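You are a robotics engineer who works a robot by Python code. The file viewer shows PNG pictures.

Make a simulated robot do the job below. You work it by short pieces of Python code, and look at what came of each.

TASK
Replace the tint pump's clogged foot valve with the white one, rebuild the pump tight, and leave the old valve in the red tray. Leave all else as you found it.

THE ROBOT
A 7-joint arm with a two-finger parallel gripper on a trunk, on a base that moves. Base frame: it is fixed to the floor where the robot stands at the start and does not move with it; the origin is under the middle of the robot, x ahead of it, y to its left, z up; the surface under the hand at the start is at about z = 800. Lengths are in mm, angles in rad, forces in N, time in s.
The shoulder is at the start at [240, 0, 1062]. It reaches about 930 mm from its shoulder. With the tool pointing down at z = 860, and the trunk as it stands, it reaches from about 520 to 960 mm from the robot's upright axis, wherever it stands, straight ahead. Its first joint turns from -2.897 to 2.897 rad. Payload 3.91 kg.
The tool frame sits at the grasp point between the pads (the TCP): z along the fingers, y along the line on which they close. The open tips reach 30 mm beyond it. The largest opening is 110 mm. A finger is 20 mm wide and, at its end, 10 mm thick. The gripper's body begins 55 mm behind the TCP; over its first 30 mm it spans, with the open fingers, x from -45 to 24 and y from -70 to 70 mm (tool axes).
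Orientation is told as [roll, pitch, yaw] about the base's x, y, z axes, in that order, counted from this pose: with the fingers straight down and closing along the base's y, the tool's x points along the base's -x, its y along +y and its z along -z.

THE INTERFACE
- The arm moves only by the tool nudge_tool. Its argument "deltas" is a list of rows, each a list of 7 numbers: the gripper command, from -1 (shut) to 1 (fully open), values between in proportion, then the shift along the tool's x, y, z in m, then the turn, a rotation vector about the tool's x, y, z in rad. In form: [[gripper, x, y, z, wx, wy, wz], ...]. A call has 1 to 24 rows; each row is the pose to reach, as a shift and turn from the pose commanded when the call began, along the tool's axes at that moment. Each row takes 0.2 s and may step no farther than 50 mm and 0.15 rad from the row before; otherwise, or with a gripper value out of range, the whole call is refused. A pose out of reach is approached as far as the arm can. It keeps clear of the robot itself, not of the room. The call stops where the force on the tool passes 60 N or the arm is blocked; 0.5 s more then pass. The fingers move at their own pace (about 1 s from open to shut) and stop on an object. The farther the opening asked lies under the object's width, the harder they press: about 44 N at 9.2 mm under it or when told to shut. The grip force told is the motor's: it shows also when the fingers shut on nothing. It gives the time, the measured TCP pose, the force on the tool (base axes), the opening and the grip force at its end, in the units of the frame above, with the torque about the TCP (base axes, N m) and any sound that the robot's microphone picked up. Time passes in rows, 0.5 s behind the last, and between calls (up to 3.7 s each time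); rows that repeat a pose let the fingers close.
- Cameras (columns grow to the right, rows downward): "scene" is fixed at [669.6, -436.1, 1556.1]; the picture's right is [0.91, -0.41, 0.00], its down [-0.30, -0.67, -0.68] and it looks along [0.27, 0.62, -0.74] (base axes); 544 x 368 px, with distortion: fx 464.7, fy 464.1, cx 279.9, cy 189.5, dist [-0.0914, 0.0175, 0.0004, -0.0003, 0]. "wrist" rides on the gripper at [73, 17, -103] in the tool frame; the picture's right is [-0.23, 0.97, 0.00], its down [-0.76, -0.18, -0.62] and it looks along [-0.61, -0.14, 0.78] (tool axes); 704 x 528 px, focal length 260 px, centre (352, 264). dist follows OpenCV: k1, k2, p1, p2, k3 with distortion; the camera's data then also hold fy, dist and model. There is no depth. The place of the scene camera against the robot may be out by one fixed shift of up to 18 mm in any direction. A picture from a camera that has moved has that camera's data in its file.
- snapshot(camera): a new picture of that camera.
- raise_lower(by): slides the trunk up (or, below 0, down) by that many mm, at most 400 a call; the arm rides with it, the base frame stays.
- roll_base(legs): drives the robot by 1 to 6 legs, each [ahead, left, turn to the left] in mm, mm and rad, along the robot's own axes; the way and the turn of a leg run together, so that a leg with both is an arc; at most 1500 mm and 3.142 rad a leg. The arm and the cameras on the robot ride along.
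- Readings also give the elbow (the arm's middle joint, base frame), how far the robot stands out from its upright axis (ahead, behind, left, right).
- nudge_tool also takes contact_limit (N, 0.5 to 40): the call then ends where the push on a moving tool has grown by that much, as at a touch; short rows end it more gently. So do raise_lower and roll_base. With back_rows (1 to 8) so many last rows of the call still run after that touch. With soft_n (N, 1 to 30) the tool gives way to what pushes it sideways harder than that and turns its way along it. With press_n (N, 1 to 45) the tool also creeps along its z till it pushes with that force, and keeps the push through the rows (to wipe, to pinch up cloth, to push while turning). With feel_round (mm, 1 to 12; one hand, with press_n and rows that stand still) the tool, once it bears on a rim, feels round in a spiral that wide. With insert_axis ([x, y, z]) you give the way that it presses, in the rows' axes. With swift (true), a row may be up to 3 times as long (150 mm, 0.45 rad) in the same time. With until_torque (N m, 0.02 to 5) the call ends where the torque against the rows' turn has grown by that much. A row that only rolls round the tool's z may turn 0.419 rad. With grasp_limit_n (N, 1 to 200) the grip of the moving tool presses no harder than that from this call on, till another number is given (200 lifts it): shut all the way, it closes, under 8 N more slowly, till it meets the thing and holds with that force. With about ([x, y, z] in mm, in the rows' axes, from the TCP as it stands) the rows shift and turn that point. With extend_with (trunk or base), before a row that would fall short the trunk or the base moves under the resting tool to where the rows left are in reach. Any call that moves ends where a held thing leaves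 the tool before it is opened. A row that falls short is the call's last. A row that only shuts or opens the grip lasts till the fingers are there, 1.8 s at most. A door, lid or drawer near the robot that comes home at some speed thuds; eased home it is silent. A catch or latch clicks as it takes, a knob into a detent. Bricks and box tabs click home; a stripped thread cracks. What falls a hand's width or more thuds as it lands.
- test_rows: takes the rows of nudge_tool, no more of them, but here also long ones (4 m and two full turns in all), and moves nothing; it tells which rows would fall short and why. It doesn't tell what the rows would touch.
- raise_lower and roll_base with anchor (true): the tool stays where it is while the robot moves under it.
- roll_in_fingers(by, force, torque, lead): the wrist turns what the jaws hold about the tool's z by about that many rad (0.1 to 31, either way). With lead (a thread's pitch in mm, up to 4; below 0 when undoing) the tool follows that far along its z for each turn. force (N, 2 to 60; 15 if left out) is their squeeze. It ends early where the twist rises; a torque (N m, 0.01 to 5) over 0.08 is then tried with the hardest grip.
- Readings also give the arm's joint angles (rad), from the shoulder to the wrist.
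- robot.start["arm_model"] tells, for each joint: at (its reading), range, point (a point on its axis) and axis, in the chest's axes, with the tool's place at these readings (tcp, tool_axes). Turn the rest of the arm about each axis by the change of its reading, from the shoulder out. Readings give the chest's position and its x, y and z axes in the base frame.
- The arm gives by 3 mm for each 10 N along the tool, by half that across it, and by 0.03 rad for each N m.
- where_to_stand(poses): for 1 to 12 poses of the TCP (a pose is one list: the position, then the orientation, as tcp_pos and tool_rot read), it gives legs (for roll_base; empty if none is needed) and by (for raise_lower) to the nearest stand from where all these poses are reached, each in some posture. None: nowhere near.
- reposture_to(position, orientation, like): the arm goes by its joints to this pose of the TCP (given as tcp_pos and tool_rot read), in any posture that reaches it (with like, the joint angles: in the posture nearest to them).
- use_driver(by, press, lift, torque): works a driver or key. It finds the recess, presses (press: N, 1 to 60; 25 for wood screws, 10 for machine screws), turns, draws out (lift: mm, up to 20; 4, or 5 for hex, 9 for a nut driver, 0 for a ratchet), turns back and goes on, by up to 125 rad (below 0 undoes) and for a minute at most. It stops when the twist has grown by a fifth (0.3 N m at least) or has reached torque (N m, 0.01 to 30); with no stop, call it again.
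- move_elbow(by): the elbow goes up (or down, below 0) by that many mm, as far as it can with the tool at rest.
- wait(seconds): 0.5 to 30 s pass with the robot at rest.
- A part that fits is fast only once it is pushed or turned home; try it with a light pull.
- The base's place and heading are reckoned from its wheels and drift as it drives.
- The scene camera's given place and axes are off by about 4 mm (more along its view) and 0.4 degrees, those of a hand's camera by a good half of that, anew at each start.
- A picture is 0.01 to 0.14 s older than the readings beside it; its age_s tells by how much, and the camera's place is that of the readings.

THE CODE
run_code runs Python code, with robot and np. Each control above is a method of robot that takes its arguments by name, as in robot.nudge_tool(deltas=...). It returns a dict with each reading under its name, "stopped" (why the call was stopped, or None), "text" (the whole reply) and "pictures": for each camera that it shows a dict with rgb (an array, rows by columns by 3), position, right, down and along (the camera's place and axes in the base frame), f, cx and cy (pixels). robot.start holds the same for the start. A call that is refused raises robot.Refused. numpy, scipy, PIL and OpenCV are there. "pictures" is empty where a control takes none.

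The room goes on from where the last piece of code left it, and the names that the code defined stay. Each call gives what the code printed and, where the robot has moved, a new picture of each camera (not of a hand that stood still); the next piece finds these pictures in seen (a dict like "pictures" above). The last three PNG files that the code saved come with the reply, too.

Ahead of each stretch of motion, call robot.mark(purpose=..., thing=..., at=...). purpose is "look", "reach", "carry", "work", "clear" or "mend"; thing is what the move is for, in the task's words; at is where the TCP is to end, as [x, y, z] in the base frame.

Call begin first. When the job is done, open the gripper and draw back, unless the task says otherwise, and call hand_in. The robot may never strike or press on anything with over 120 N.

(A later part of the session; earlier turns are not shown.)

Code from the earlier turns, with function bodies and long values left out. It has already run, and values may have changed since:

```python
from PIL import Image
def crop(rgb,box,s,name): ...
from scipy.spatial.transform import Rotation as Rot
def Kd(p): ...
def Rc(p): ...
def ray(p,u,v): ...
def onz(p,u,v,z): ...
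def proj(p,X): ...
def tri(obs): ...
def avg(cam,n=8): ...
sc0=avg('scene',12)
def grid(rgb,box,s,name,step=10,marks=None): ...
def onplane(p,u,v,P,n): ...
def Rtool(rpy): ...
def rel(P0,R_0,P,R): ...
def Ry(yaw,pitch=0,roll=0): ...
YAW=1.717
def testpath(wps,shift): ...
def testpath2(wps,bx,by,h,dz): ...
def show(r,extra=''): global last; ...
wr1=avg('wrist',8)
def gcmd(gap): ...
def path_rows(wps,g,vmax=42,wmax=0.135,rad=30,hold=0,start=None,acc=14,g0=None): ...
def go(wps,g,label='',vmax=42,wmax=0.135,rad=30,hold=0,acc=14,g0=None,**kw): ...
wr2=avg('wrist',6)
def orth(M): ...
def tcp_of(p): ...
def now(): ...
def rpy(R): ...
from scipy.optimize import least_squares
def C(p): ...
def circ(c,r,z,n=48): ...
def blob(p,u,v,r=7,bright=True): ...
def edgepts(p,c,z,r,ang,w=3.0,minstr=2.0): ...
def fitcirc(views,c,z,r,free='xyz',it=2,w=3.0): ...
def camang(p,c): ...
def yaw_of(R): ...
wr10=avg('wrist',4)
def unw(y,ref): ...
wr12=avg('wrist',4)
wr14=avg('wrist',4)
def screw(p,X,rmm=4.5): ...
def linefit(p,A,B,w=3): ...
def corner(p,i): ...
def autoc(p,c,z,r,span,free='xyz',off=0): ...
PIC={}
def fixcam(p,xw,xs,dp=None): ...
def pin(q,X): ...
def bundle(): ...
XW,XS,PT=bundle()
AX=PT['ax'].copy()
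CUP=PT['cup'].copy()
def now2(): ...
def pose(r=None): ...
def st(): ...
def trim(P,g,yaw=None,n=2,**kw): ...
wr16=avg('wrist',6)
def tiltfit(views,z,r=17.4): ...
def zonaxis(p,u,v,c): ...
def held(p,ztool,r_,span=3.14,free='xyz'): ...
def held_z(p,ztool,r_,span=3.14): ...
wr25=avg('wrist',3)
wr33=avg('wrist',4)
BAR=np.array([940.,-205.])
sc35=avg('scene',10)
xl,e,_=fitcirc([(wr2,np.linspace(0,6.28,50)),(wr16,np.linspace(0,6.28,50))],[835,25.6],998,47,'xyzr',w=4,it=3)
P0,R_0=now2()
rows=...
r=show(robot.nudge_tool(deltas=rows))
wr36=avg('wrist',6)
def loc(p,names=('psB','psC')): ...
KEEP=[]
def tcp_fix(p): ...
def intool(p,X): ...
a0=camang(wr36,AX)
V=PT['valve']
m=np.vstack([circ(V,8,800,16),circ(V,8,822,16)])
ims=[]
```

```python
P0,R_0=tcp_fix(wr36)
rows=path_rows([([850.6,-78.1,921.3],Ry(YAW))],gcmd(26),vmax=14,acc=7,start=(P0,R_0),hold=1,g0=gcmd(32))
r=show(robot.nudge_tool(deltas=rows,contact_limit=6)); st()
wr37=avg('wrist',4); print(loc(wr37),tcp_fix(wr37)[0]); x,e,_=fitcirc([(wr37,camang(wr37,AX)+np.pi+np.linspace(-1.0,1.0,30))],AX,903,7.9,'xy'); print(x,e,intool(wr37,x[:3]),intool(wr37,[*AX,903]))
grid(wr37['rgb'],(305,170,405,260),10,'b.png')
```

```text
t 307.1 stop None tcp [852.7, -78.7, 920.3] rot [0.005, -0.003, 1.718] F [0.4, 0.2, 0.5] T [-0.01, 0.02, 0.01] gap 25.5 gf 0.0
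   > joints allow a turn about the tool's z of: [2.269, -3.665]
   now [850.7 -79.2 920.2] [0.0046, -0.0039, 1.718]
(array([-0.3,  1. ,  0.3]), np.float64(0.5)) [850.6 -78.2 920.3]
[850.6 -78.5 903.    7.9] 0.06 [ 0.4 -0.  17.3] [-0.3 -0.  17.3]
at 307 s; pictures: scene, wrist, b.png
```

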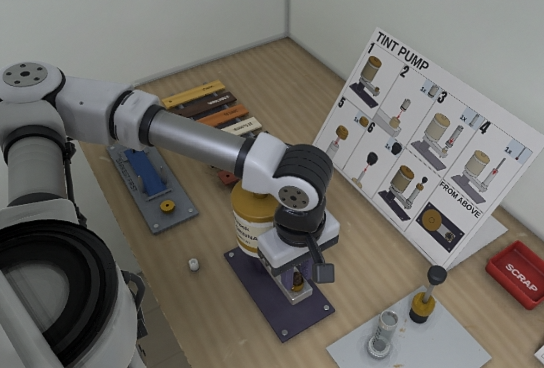

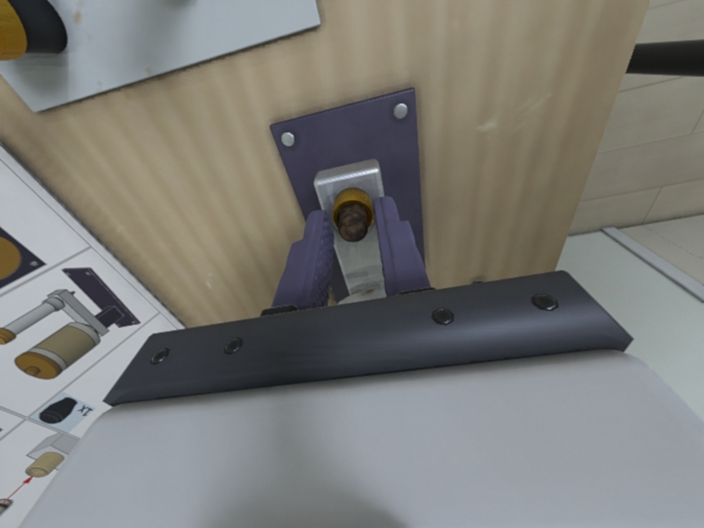

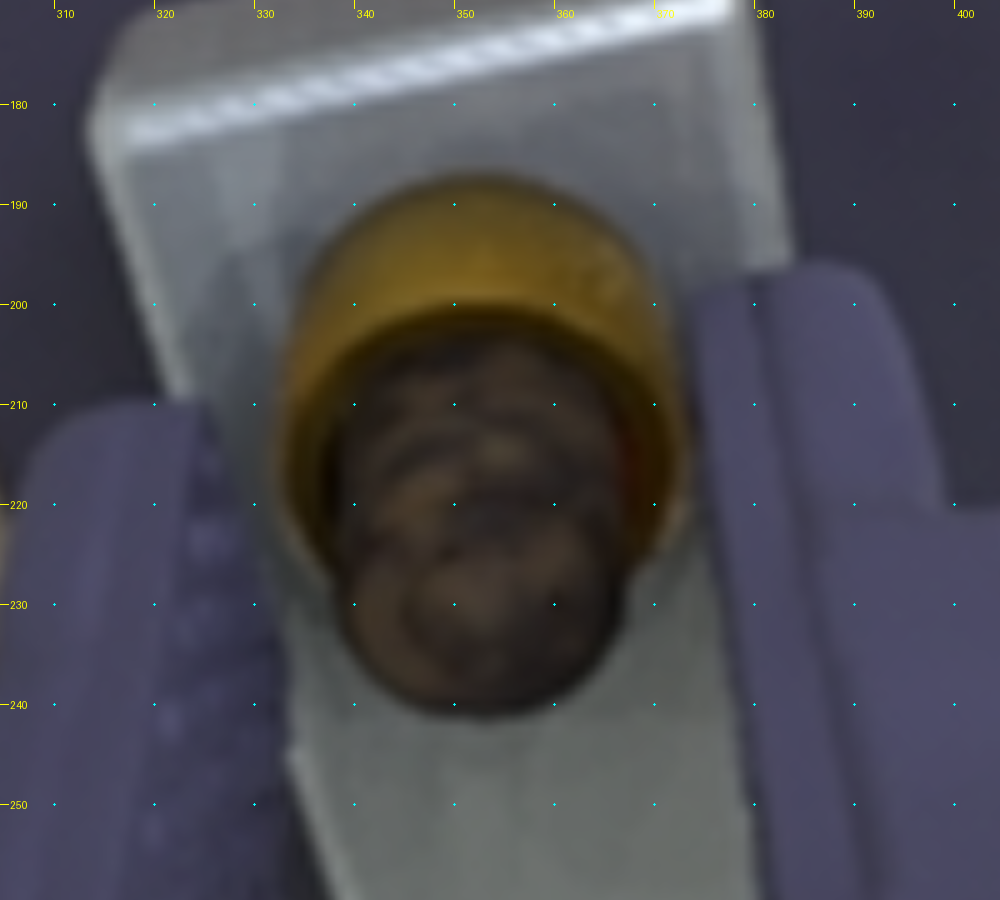

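```python
r=show(robot.nudge_tool(deltas=[[gcmd(22),0,0,-0.002,0,0,0],[-1,0,0,-0.002,0,0,0]],grasp_limit_n=200)); Pv,Rv=st()
wr38=avg('wrist',3)
if r['finger_gap']<19:
    robot.mark(purpose='work',thing='clogged foot valve',at=[852,-78,950])
    r=show(robot.nudge_tool(deltas=[[-1,0,0,-z/1000,0,0,0] for z in (2,4,6,8,10,13,17,22,28)],contact_limit=35)); st()
wr39=avg('wrist',4); sc39=avg('scene',6)
grid(wr39['rgb'],(305,150,405,260),10,'b.png'); crop(sc39['rgb'],(272,250,322,305),12,'a.png')
```

```text
t 307.7 stop None tcp [854.4, -77.2, 922.6] rot [0.005, -0.003, 1.718] F [-0.3, -0.1, -0.8] T [0.0, 0.02, 0.03] gap 14.8 gf 44.1
   > joints allow a turn about the tool's z of: [2.269, -3.665]
   now [851.8 -77.7 922.6] [0.0043, -0.0042, 1.7177]
 t 309.9 stop None tcp [852.5, -78.4, 951.4] rot [0.005, -0.003, 1.718] F [0.2, -0.1, -0.1] T [0.05, -0.01, 0.03] gap 14.8 gf 43.9
   > joints allow a turn about the tool's z of: [2.269, -3.665]
   now [850.7 -78.4 950.9] [0.0036, -0.0036, 1.7186]
at 310 s; pictures: scene, wrist, b.png, a.png
```

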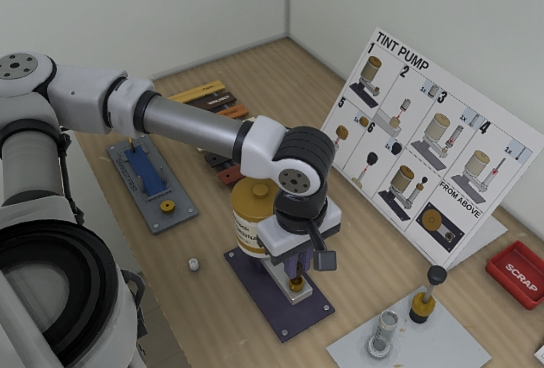

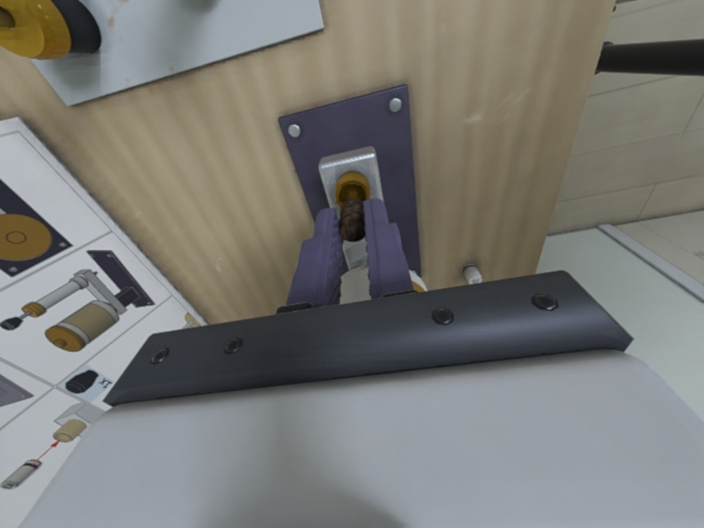

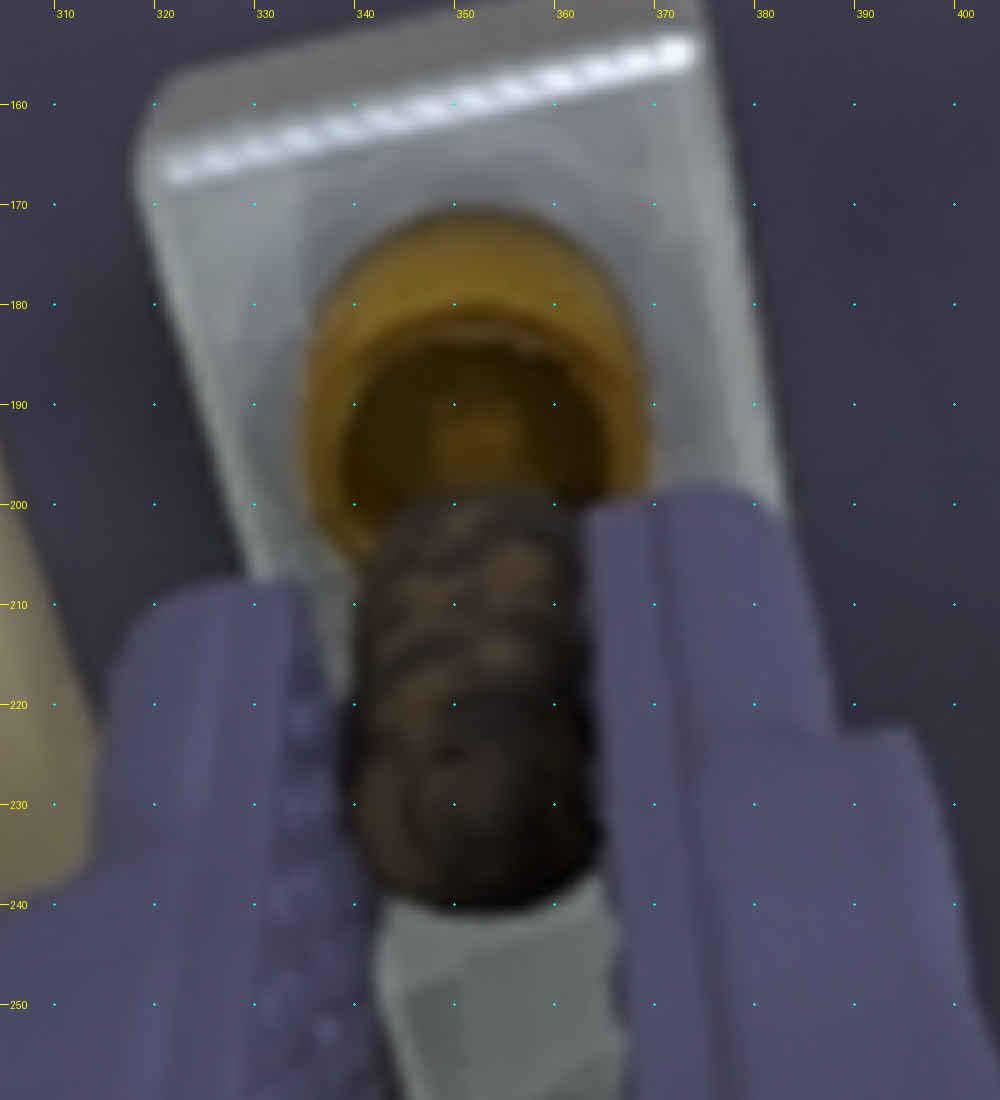

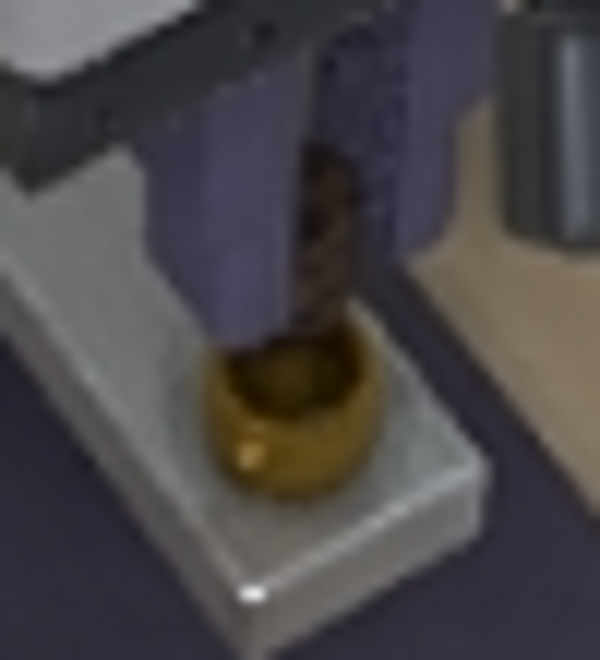

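```python
print(loc(wr39)); xs_,e,_=fitcirc([(wr39,camang(wr39,AX)+np.linspace(-1.3,1.3,30))],AX,876,11.9,'xy'); print(xs_,e)
q=C(sc0)
for n,(u,v,z) in dict(text=(521,277,803),rimA=(489,259.5,825),rimB=(517.5,239.7,825),rimC=(535,302.5,825),footA=(485,270,800),footC=(529,309,800),cardfoot=(442,273,800)).items(): print(n,onz(q,u,v,z))
grid(wr10['rgb'],(530,0,704,130),7,'a.png')
print(tri([(C(sc0),521,277),(C(wr10),658,50)]))
ed=[onz(q,442,273,800),onz(q,313,146,800)]; ev=(ed[0]-ed[1])/np.linalg.norm(ed[0]-ed[1])
print('card top right',onplane(q,544,134,ed[0],ev),'top left',onplane(q,377,27,ed[1],ev))
```

```text
(array([-0.7, -0.3, -0.5]), np.float64(1.0))
[850.5 -78.6 876.   11.9] 0.05
text [1259.9 -202.3  803. ]
rimA [1213.5 -153.6  825. ]
rimB [1296.3 -141.8  825. ]
rimC [1228.  -259.7  825. ]
footA [1209.5 -159.4  800. ]
footC [1228.1 -258.9  800. ]
cardfoot [1130.3 -129.8  800. ]
(array([1262.7, -201. ,  798.6]), [array([-0.3,  0.2]), array([ 0.7, -0.2])])
card top right [1248.2 -112.  1086.9] top left [1214.2  303.3 1062.4]
at 310 s; pictures: a.png
```

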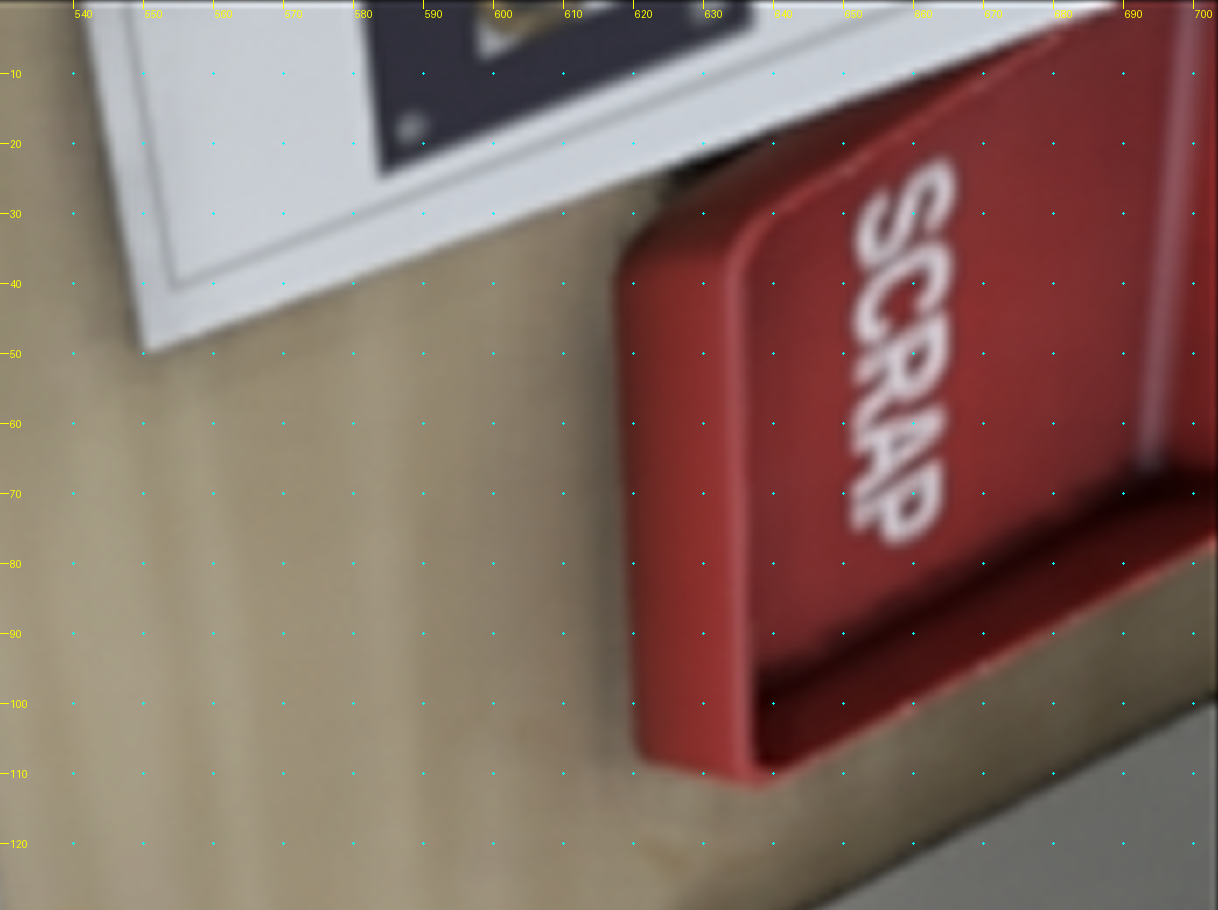

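```python
grid(wr1['rgb'],(0,260,200,460),5,'a.png'); grid(wr10['rgb'],(560,120,704,300),6,'b.png')
print(onz(C(sc0),533.5,354,800),onz(C(wr10),583,164,800),onz(C(wr1),124,287,800),onz(C(wr10),550,50,800))
b=onz(C(wr10),583,164,800)
print('top',onplane(C(wr1),73,444,b,ev),'edge',onplane(C(wr10),703,163,b,ev),onplane(C(wr10),687,0,onz(C(wr10),550,50,800),ev),ev)
print(fitcirc([(wr12,np.linspace(0,6.28,8))],CUP,834.7,15.7,'xy')[0])
print('spray cup',tri([(C(wr10),536,255),(C(wr1),8,266)]))
```

```text
[1174.9 -326.3  800. ] [1175.6 -329.2  800. ] [1178.2 -327.1  800. ] [1128.4 -133.   800. ]
top [1330.6 -305.8 1061.4] edge [1241.2 -319.3  916.3] [1189.5 -123.8  908.3] [ 0.1 -1.   0. ]
[1037.8 -182.7  834.7   15.7]
spray cup (array([1051. , -406.8,  891.9]), [array([ 0.6, -1.6]), array([-2.8, -0.4])])
at 310 s; pictures: a.png, b.png
```

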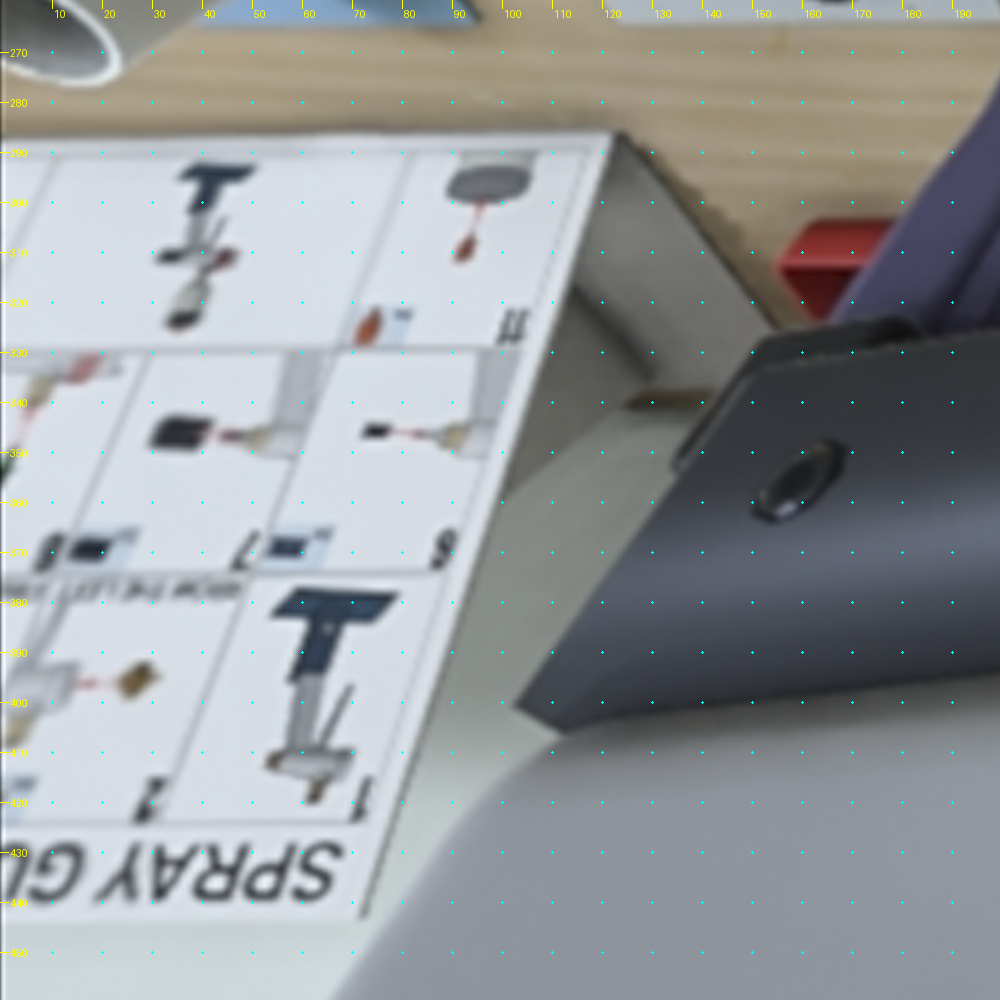

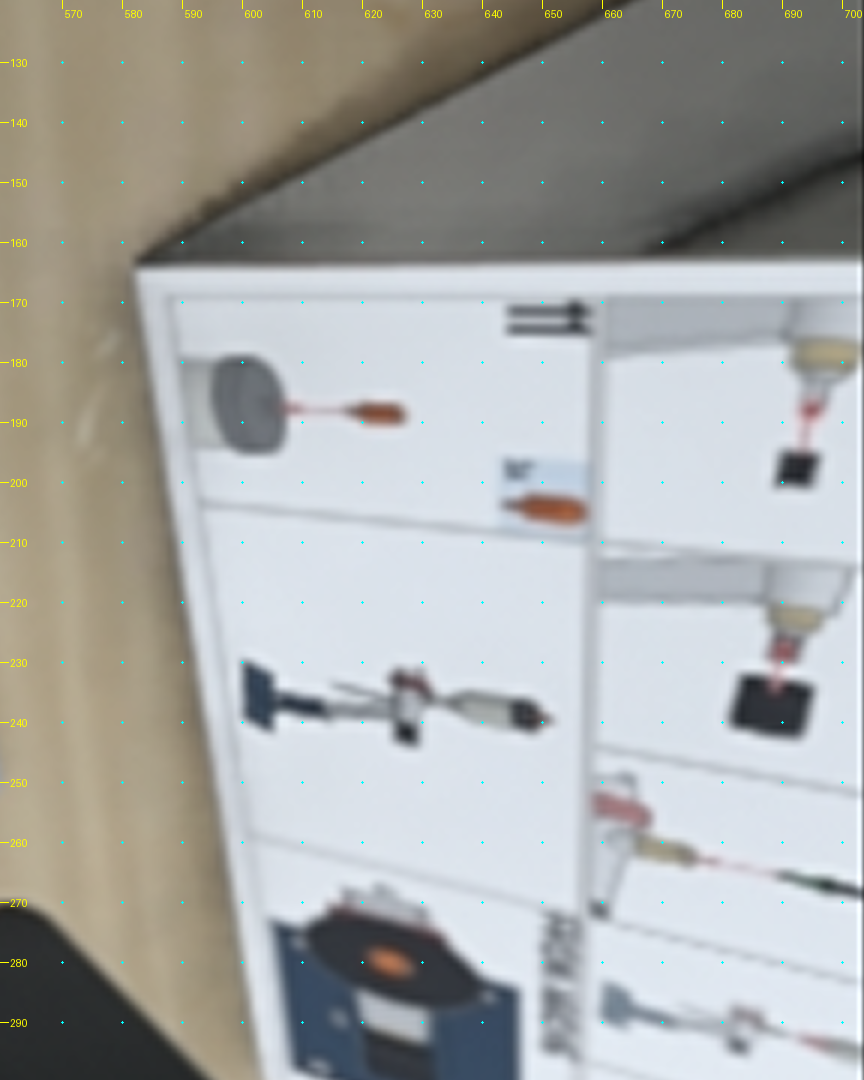

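```python
TR=np.array([1256.,-214.]); TY=0.14
robot.mark(purpose='carry',thing='clogged foot valve',at=[1258,-213,846])
wps=[([853,-92,1008],Ry(YAW)),([1040,-235,1015],Ry(0.7)),([1170,-226,975],Ry(TY)),([*TR,905],Ry(TY)),([*TR,858],Ry(TY))]
rows=path_rows(wps,-1,vmax=40,acc=12,rad=30); print(len(rows)); t=robot.test_rows(deltas=rows)['text']; print(t)
if 'every row' in t:
    r=show(robot.nudge_tool(deltas=rows)); st(); print(r['elbow'],r['joint angles'])
    wr40=avg('wrist',3)
```

```text
20
every row is in reach
 t 314.3 stop None tcp [1258.0, -212.2, 858.7] rot [-0.005, -0.003, 0.141] F [1.3, -0.8, 0.2] T [0.02, -0.01, -0.01] gap 14.8 gf 43.9
   > joints allow a turn about the tool's z of: [0.349, -5.585]
   now [1256.1 -212.6  858.3] [-0.0044, -0.0031, 0.1422]
[912.8, -111.4, 1119.0] [-0.038, 1.449, 1.669, 0.759, 1.583, 1.41, 2.632]
at 314 s; pictures: scene, wrist
```

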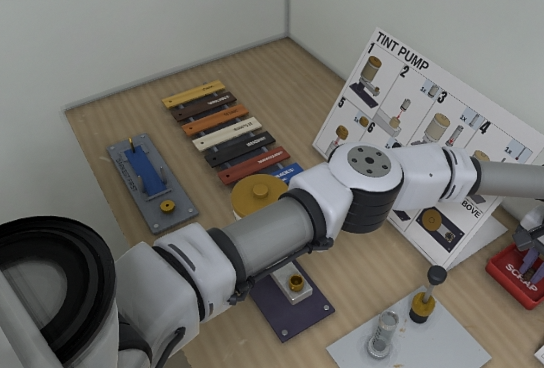

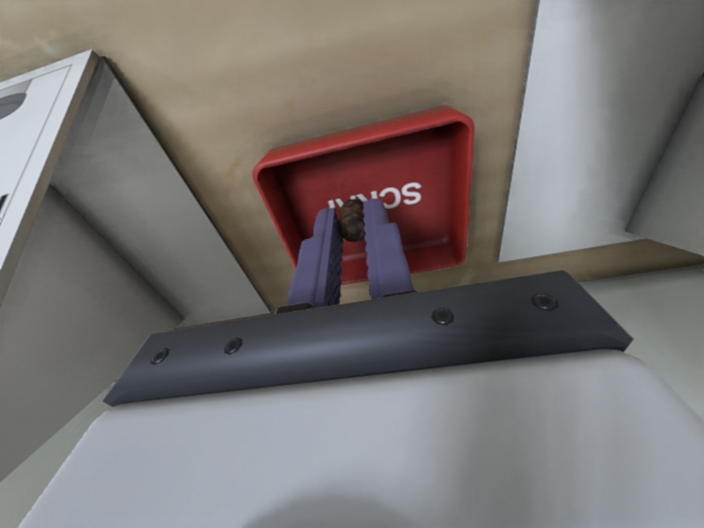

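```python
r=show(robot.nudge_tool(deltas=[[-1,0,0,z/1000,0,0,0] for z in (4,8,10.5,12.5,14,15.5,17,18.5)],contact_limit=2.5)); st()
V=PT['valve'][:2]
P0,R_0=now2()
for vy in (0.14,0.3):
    wps=[([*P0[:2],905],Ry(TY)),([1170,-226,975],Ry(TY)),([1030,-200,1030],Ry(0.2)),([860,-80,1065],Ry(0.25)),([725,55,1065],Ry(vy)),([*V,1020],Ry(vy)),([*V,842],Ry(vy))]
    print(vy,robot.test_rows(deltas=[[0]+rel(P0,R_0,P,R) for P,R in wps])['text'])
```

```text
t 315.9 stop stopped in row 6: the force on the tool changed by as much as was asked; the commanded pose now lies on the row's line, as far along as the tool got tcp [1258.2, -213.5, 845.9] rot [-0.006, -0.002, 0.141] F [-1.1, 1.1, 0.4] T [0.01, -0.01, 0.01] gap 14.8 gf 43.5
   > joints allow a turn about the tool's z of: [0.349, -5.585]
   > stopped in row 6: the force on the tool changed by as much as was asked; the commanded pose now lies on the row's line, as far along as the tool got
   now [1255.8 -213.5  845.9] [-0.005, -0.002, 0.1421]
0.14 every row is in reach
0.3 every row is in reach
at 316 s; pictures: scene, wrist
```

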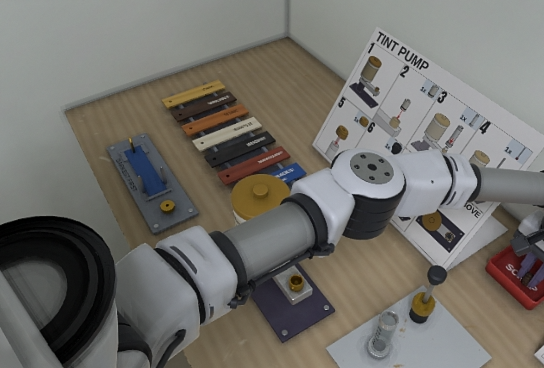

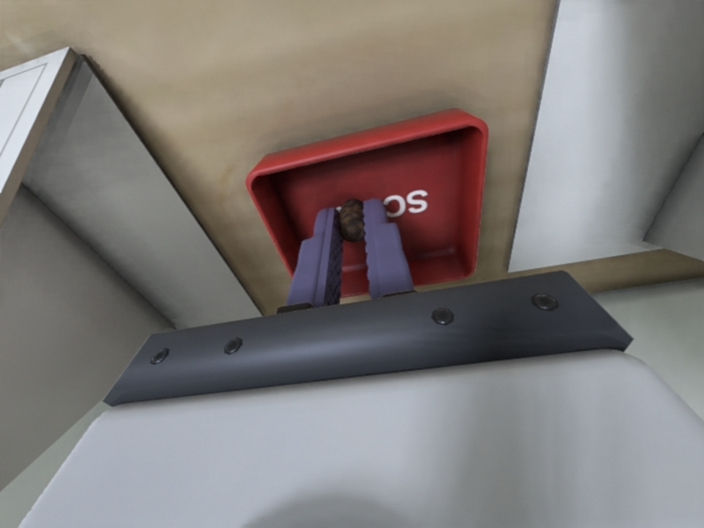

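```python
robot.mark(purpose='clear',thing='clogged foot valve',at=[1258,-213,905])
P0,R_0=now2()
wps=[([*P0[:2],905],Ry(TY)),([1170,-226,975],Ry(TY)),([1030,-200,1030],Ry(0.2)),([860,-80,1068],Ry(0.2)),([725,55,1065],Ry(0.2)),([*V,1020],Ry(0.2)),([*V,940],Ry(0.2))]
rows=[[gcmd(27),0,0,0,0,0,0]]+path_rows(wps,gcmd(30),vmax=46,acc=13,rad=28,start=(P0,R_0),g0=gcmd(27))
print(len(rows)); t=robot.test_rows(deltas=rows)['text']; print(t)
robot.mark(purpose='reach',thing='white foot valve',at=[715,69,940])
if 'every row' in t:
    r=show(robot.nudge_tool(deltas=rows)); st(); print(r['elbow'],r['joint angles'])
    wr41=avg('wrist',6); sc41=avg('scene',6)
    grid(wr41['rgb'],(325,140,380,200),14,'b.png',marks=proj(C(wr41),np.vstack([circ(V,8,822.5,16)]))); crop(sc41['rgb'],(470,225,544,320),9,'a.png')
```

```text
23
every row is in reach
 t 321.6 stop None tcp [716.7, 69.7, 942.4] rot [0.005, -0.001, 0.198] F [0.1, -1.4, 0.1] T [0.03, -0.02, 0.0] gap 29.5 gf 0.1
   > joints allow a turn about the tool's z of: [0.175, -5.934]
   now [715.   69.4 942.6] [0.0046, -0.0006, 0.1984]
[357.3, 68.4, 1144.5] [-1.95, 1.51, 1.604, 2.405, 1.641, 1.595, 2.845]
at 322 s; pictures: scene, wrist, b.png, a.png
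```

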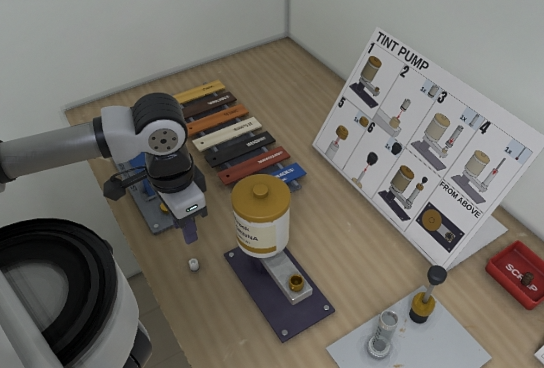

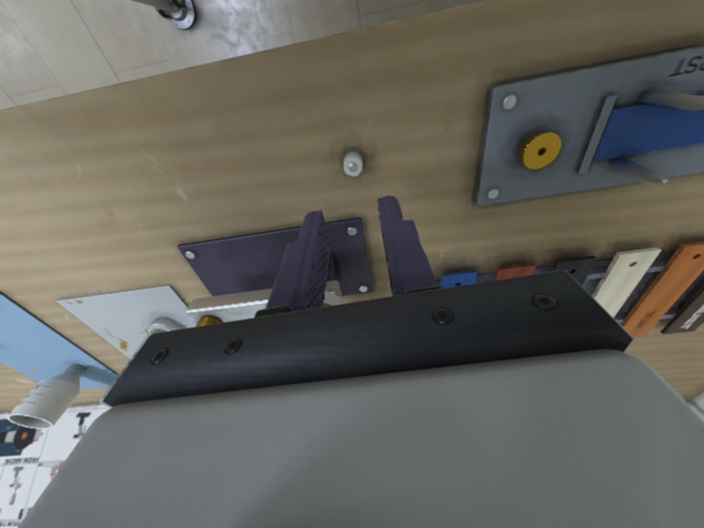

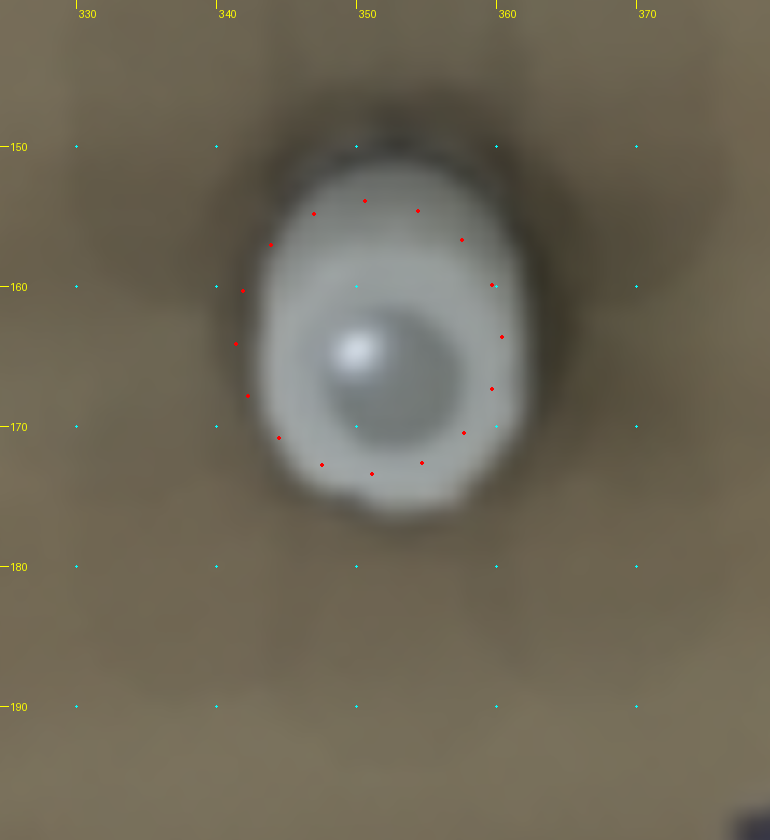

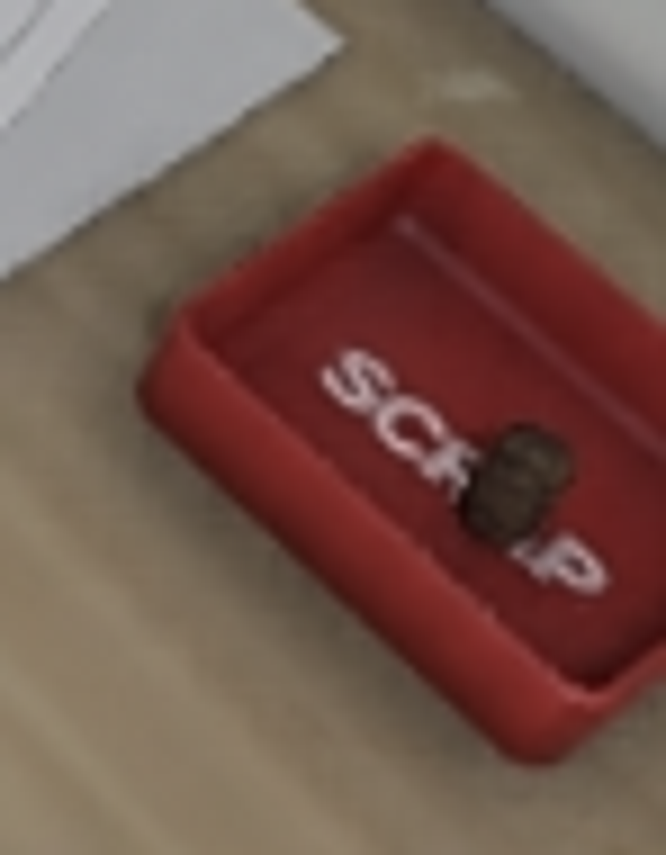

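```python
print(loc(wr41,('psA','s1','s2')),tcp_fix(wr41)[0])
X,e=tri([(C(wr41),352.7,166.6),(C(wr1),300,62),(C(sc0),192.8,261.3)]); print(X,e)
x,e,_=fitcirc([(wr41,camang(wr41,V)+np.r_[np.linspace(1.3,3.0,12),np.linspace(-3.0,-1.3,12)])],X[:2],823.5,8,'xy'); print(x,e)
V=(X[:2]+x[:2])/2
P0,R_0=tcp_fix(wr41)
rows=path_rows([([*V,900],Ry(0.2)),([*V,862],Ry(0.2))],gcmd(30),vmax=28,acc=9,start=(P0,R_0),hold=1)
r=show(robot.nudge_tool(deltas=rows)); st(); print(r['elbow'],r['joint angles'])
wr42=avg('wrist',6)
x,e,_=fitcirc([(wr42,camang(wr42,V)+np.r_[np.linspace(1.3,3.0,12),np.linspace(-3.0,-1.3,12)])],V,823.5,8,'xy'); print(x,e,intool(wr42,x[:3]))
grid(wr42['rgb'],(320,165,390,240),12,'b.png',marks=proj(C(wr42),np.vstack([circ(x,8,823.5,16),circ(x,8,805,16)])))
```

```text
(array([-1.2, -0.8, -0.8]), np.float64(1.7)) [714.2  68.8 942.1]
[713.3  69.2 825.1] [array([-0.3,  0.2]), array([0.2, 0.1]), array([-0.1,  0. ])]
[713.3  69.3 823.5   8. ] 0.15
 t 323.0 stop None tcp [714.9, 69.9, 861.8] rot [0.003, -0.001, 0.198] F [-0.1, -0.1, 0.0] T [-0.01, 0.02, 0.02] gap 29.5 gf 0.1
   > joints allow a turn about the tool's z of: [0.175, -6.109]
   now [713.5  69.5 861.4] [0.0033, -0.0011, 0.1985]
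[357.4, 63.6, 1103.2] [-1.955, 1.415, 1.836, 2.358, 1.873, 1.499, 2.868]
[714.7  69.9 823.5   8. ] 0.21 [-0.3 -0.  37.4]
at 323 s; pictures: scene, wrist, b.png
```

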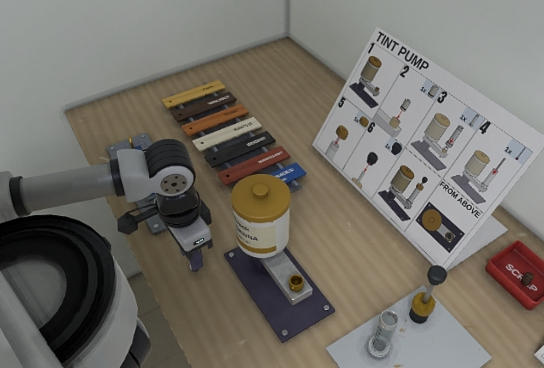

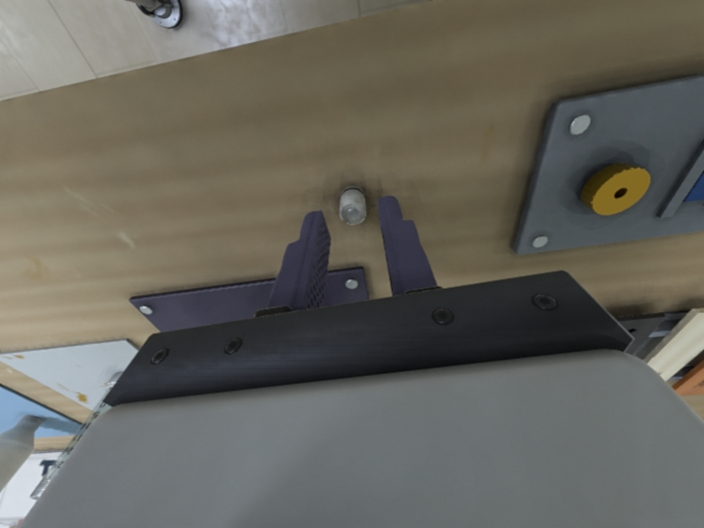

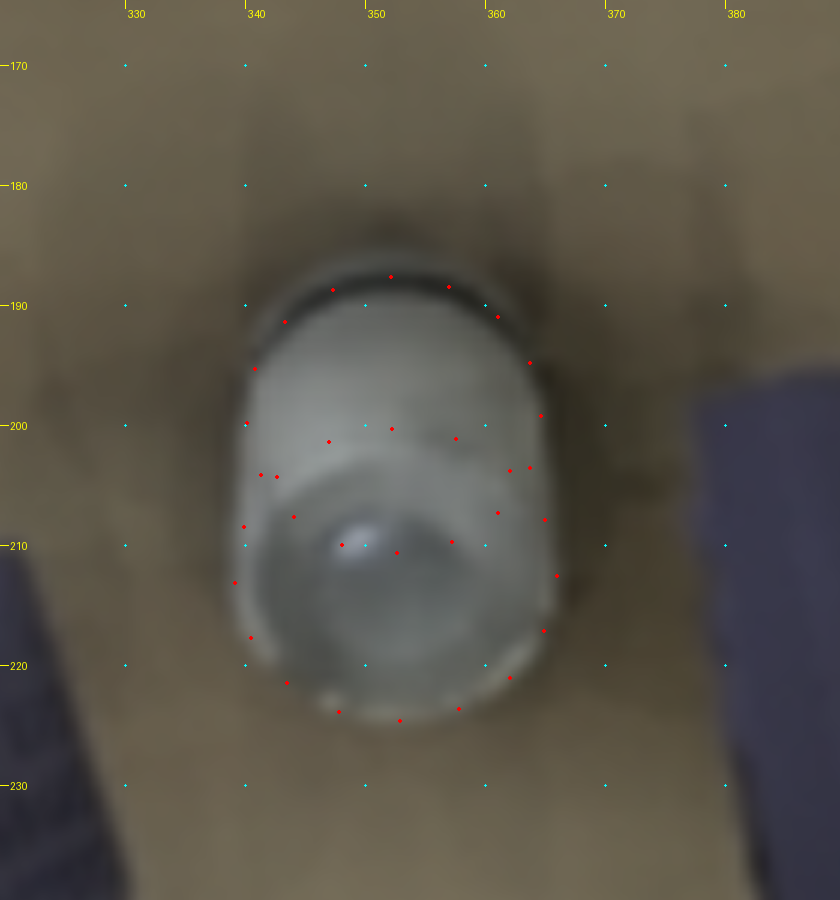

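```python
rows=[[gcmd(28),-0.0001,0,0.008,0,0,0],[gcmd(25),-0.0002,0,0.016,0,0,0],[gcmd(23),-0.0002,0,0.0193,0,0,0],[gcmd(23),-0.0002,0,0.0193,0,0,0],[-1,-0.0002,0,0.0193,0,0,0]]
r=show(robot.nudge_tool(deltas=rows,grasp_limit_n=35)); Pn,Rn=st()
wr43=avg('wrist',4)
robot.mark(purpose='carry',thing='white foot valve',at=[853,-77,945])
wps=[([*V,1000],Ry(0.2)),([725,55,1068],Ry(0.4)),([845,-75,1068],Ry(1.55)),([851,-80,1020],Ry(YAW)),([*AX,943],Ry(YAW))]
rows=path_rows(wps,-1,vmax=40,acc=10,rad=25,hold=1); print(len(rows)); t=robot.test_rows(deltas=rows)['text']; print(t)
if 'every row' in t and 12<r['finger_gap']<18:
    r=show(robot.nudge_tool(deltas=rows)); st()
    wr44=avg('wrist',6); sc44=avg('scene',6); print(loc(wr44),tcp_fix(wr44)[0])
    grid(wr44['rgb'],(315,160,390,250),12,'b.png'); grid(wr43['rgb'],(315,160,390,250),12,'c.png')
```

```text
t 324.8 stop None tcp [716.5, 70.3, 843.9] rot [0.003, -0.001, 0.198] F [0.4, -0.1, 0.3] T [-0.02, 0.04, -0.02] gap 14.7 gf 31.1
   > mean force: [-0.19, 0.07, 0.18]
   > joints allow a turn about the tool's z of: [0.175, -2.269]
   now [715.   70.  843.6] [0.0038, -0.0001, 0.1984]
22
every row is in reach
 t 329.5 stop None tcp [850.9, -76.9, 942.6] rot [0.003, 0.003, 1.715] F [-0.5, -1.2, -0.1] T [0.01, -0.03, -0.01] gap 14.7 gf 30.6
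   > joints allow a turn about the tool's z of: [2.269, -3.665]
   now [849.  -77.2 942.3] [0.003, 0.0022, 1.7153]
(array([-0.5, -0.7, -0.2]), np.float64(0.6)) [848.8 -77.5 941.8]
at 330 s; pictures: scene, wrist, b.png, c.png
```

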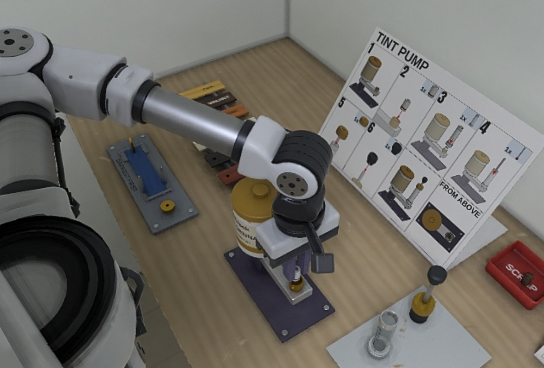

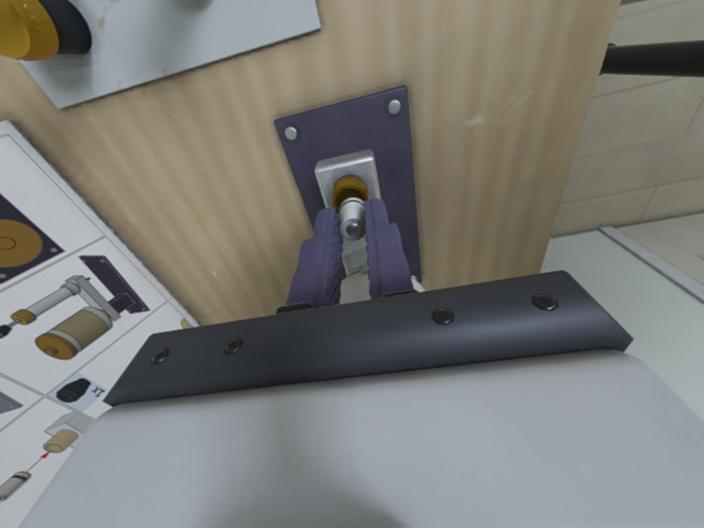

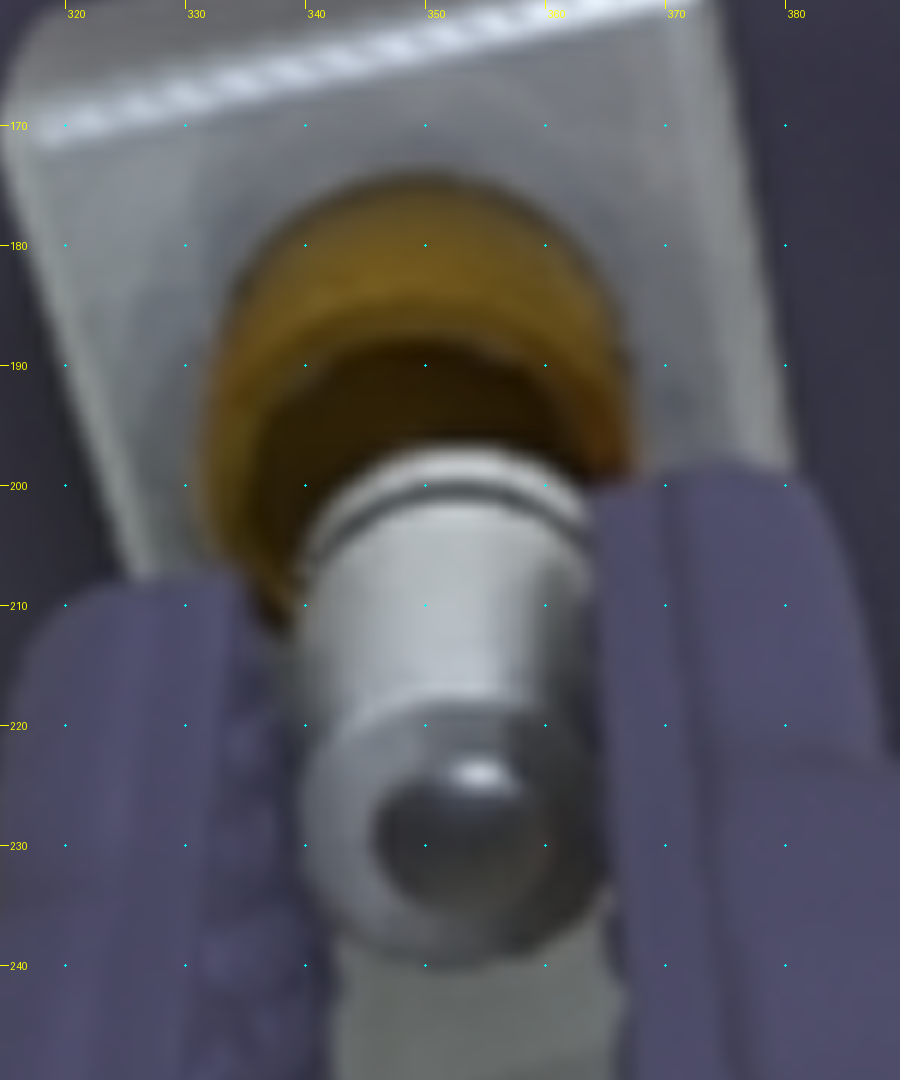

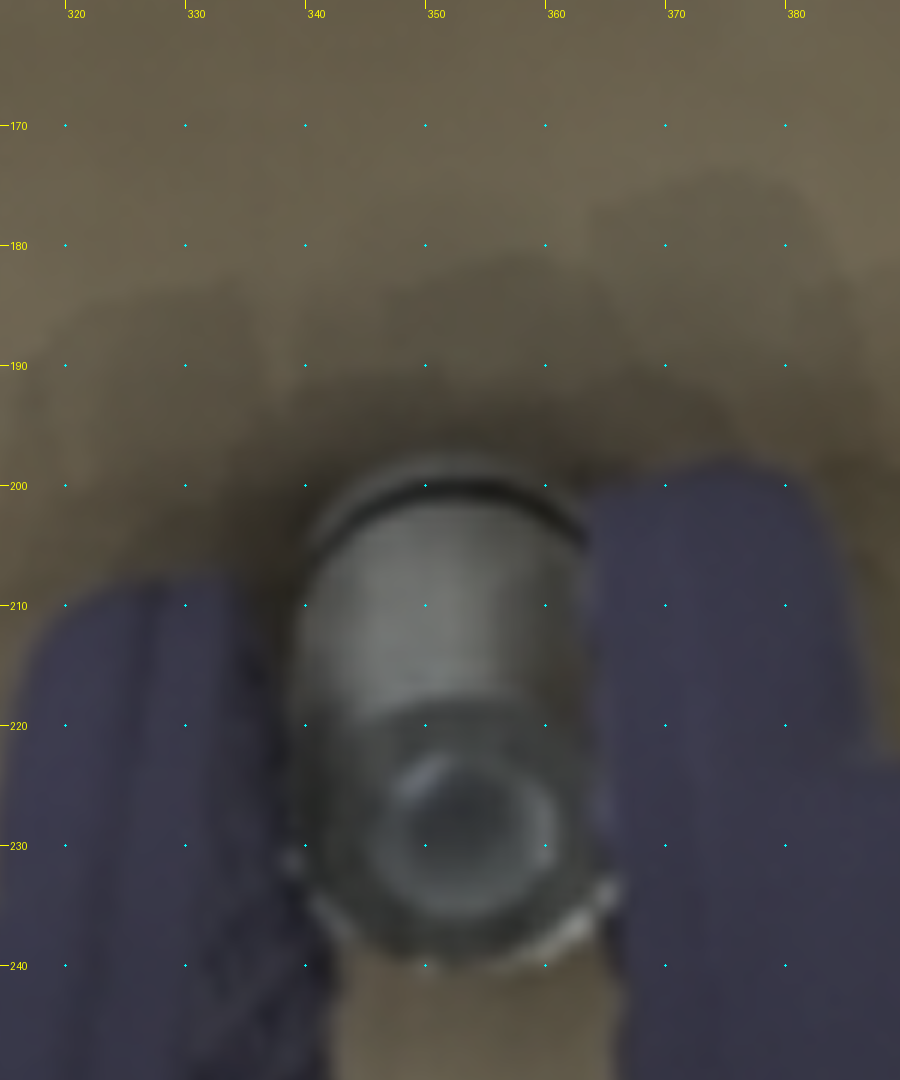

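```python
P,R=tcp_fix(wr44)
xv,e,_=fitcirc([(wr44,camang(wr44,AX)+np.pi+np.linspace(-0.9,0.9,20))],P[:2],P[2]-20.2,7.9,'xy'); print(xv,e,intool(wr44,xv[:3]))
xv2,e,_=fitcirc([(wr44,camang(wr44,AX)+np.linspace(-0.9,0.9,20))],P[:2],P[2]-43.2,7.6,'xy',w=2); print(xv2,e,intool(wr44,xv2[:3]))
xs_,e,_=fitcirc([(wr44,camang(wr44,AX)+np.linspace(-1.3,1.3,30))],AX,876,11.9,'xy'); print(xs_,e)
P39,R39=tcp_fix(wr38); xo,e,_=fitcirc([(wr38,camang(wr38,AX)+np.pi+np.linspace(-0.9,0.9,20))],P39[:2],P39[2]-19.6,7.9,'xy'); print('old in hand',intool(wr38,xo[:3]))
dxy=xs_[:2]+[0,0.2]-(xv[:2]+xv2[:2])/2; print(dxy)
robot.mark(purpose='work',thing='white foot valve',at=[852.5,-78,923])
P0,R_0=now2()
rows=[[-1]+rel(P0,R_0,P0+[dxy[0]*k,dxy[1]*k,-z],R_0) for k,z in((0.7,2),(1,5),(1,7))]
r=show(robot.nudge_tool(deltas=rows)); st()
wr45=avg('wrist',4); print(loc(wr45)); P,R=tcp_fix(wr45); print(P)
xs_,e,_=fitcirc([(wr45,camang(wr45,AX)+np.linspace(-1.3,1.3,30))],AX,876,11.9,'xy'); print(xs_,e,intool(wr45,[xs_[0],xs_[1],890]))
grid(wr45['rgb'],(315,160,390,250),12,'b.png')
```

```text
[848.8 -77.  921.6   7.9] 0.35 [-0.5 -0.2 20.2]
[848.4 -77.3 898.6   7.6] 0.17 [-0.4  0.1 43.2]
[850.4 -78.8 876.   11.9] 0.06
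old in hand [-0.9 -0.3 19.6]
[ 1.7 -1.5]
 t 330.4 stop None tcp [852.3, -77.9, 936.3] rot [0.004, 0.003, 1.715] F [-0.3, -0.5, -1.1] T [0.0, 0.0, 0.02] gap 14.7 gf 31.0
   > joints allow a turn about the tool's z of: [2.269, -3.665]
   now [850.7 -78.5 935.8] [0.0042, 0.0034, 1.715]
(array([-0.6, -0.2,  0.1]), np.float64(0.5))
[850.7 -78.8 935.3]
[850.5 -78.8 876.   11.9] 0.06 [-0.1 -0.  45.3]
at 330 s; pictures: scene, wrist, b.png
```

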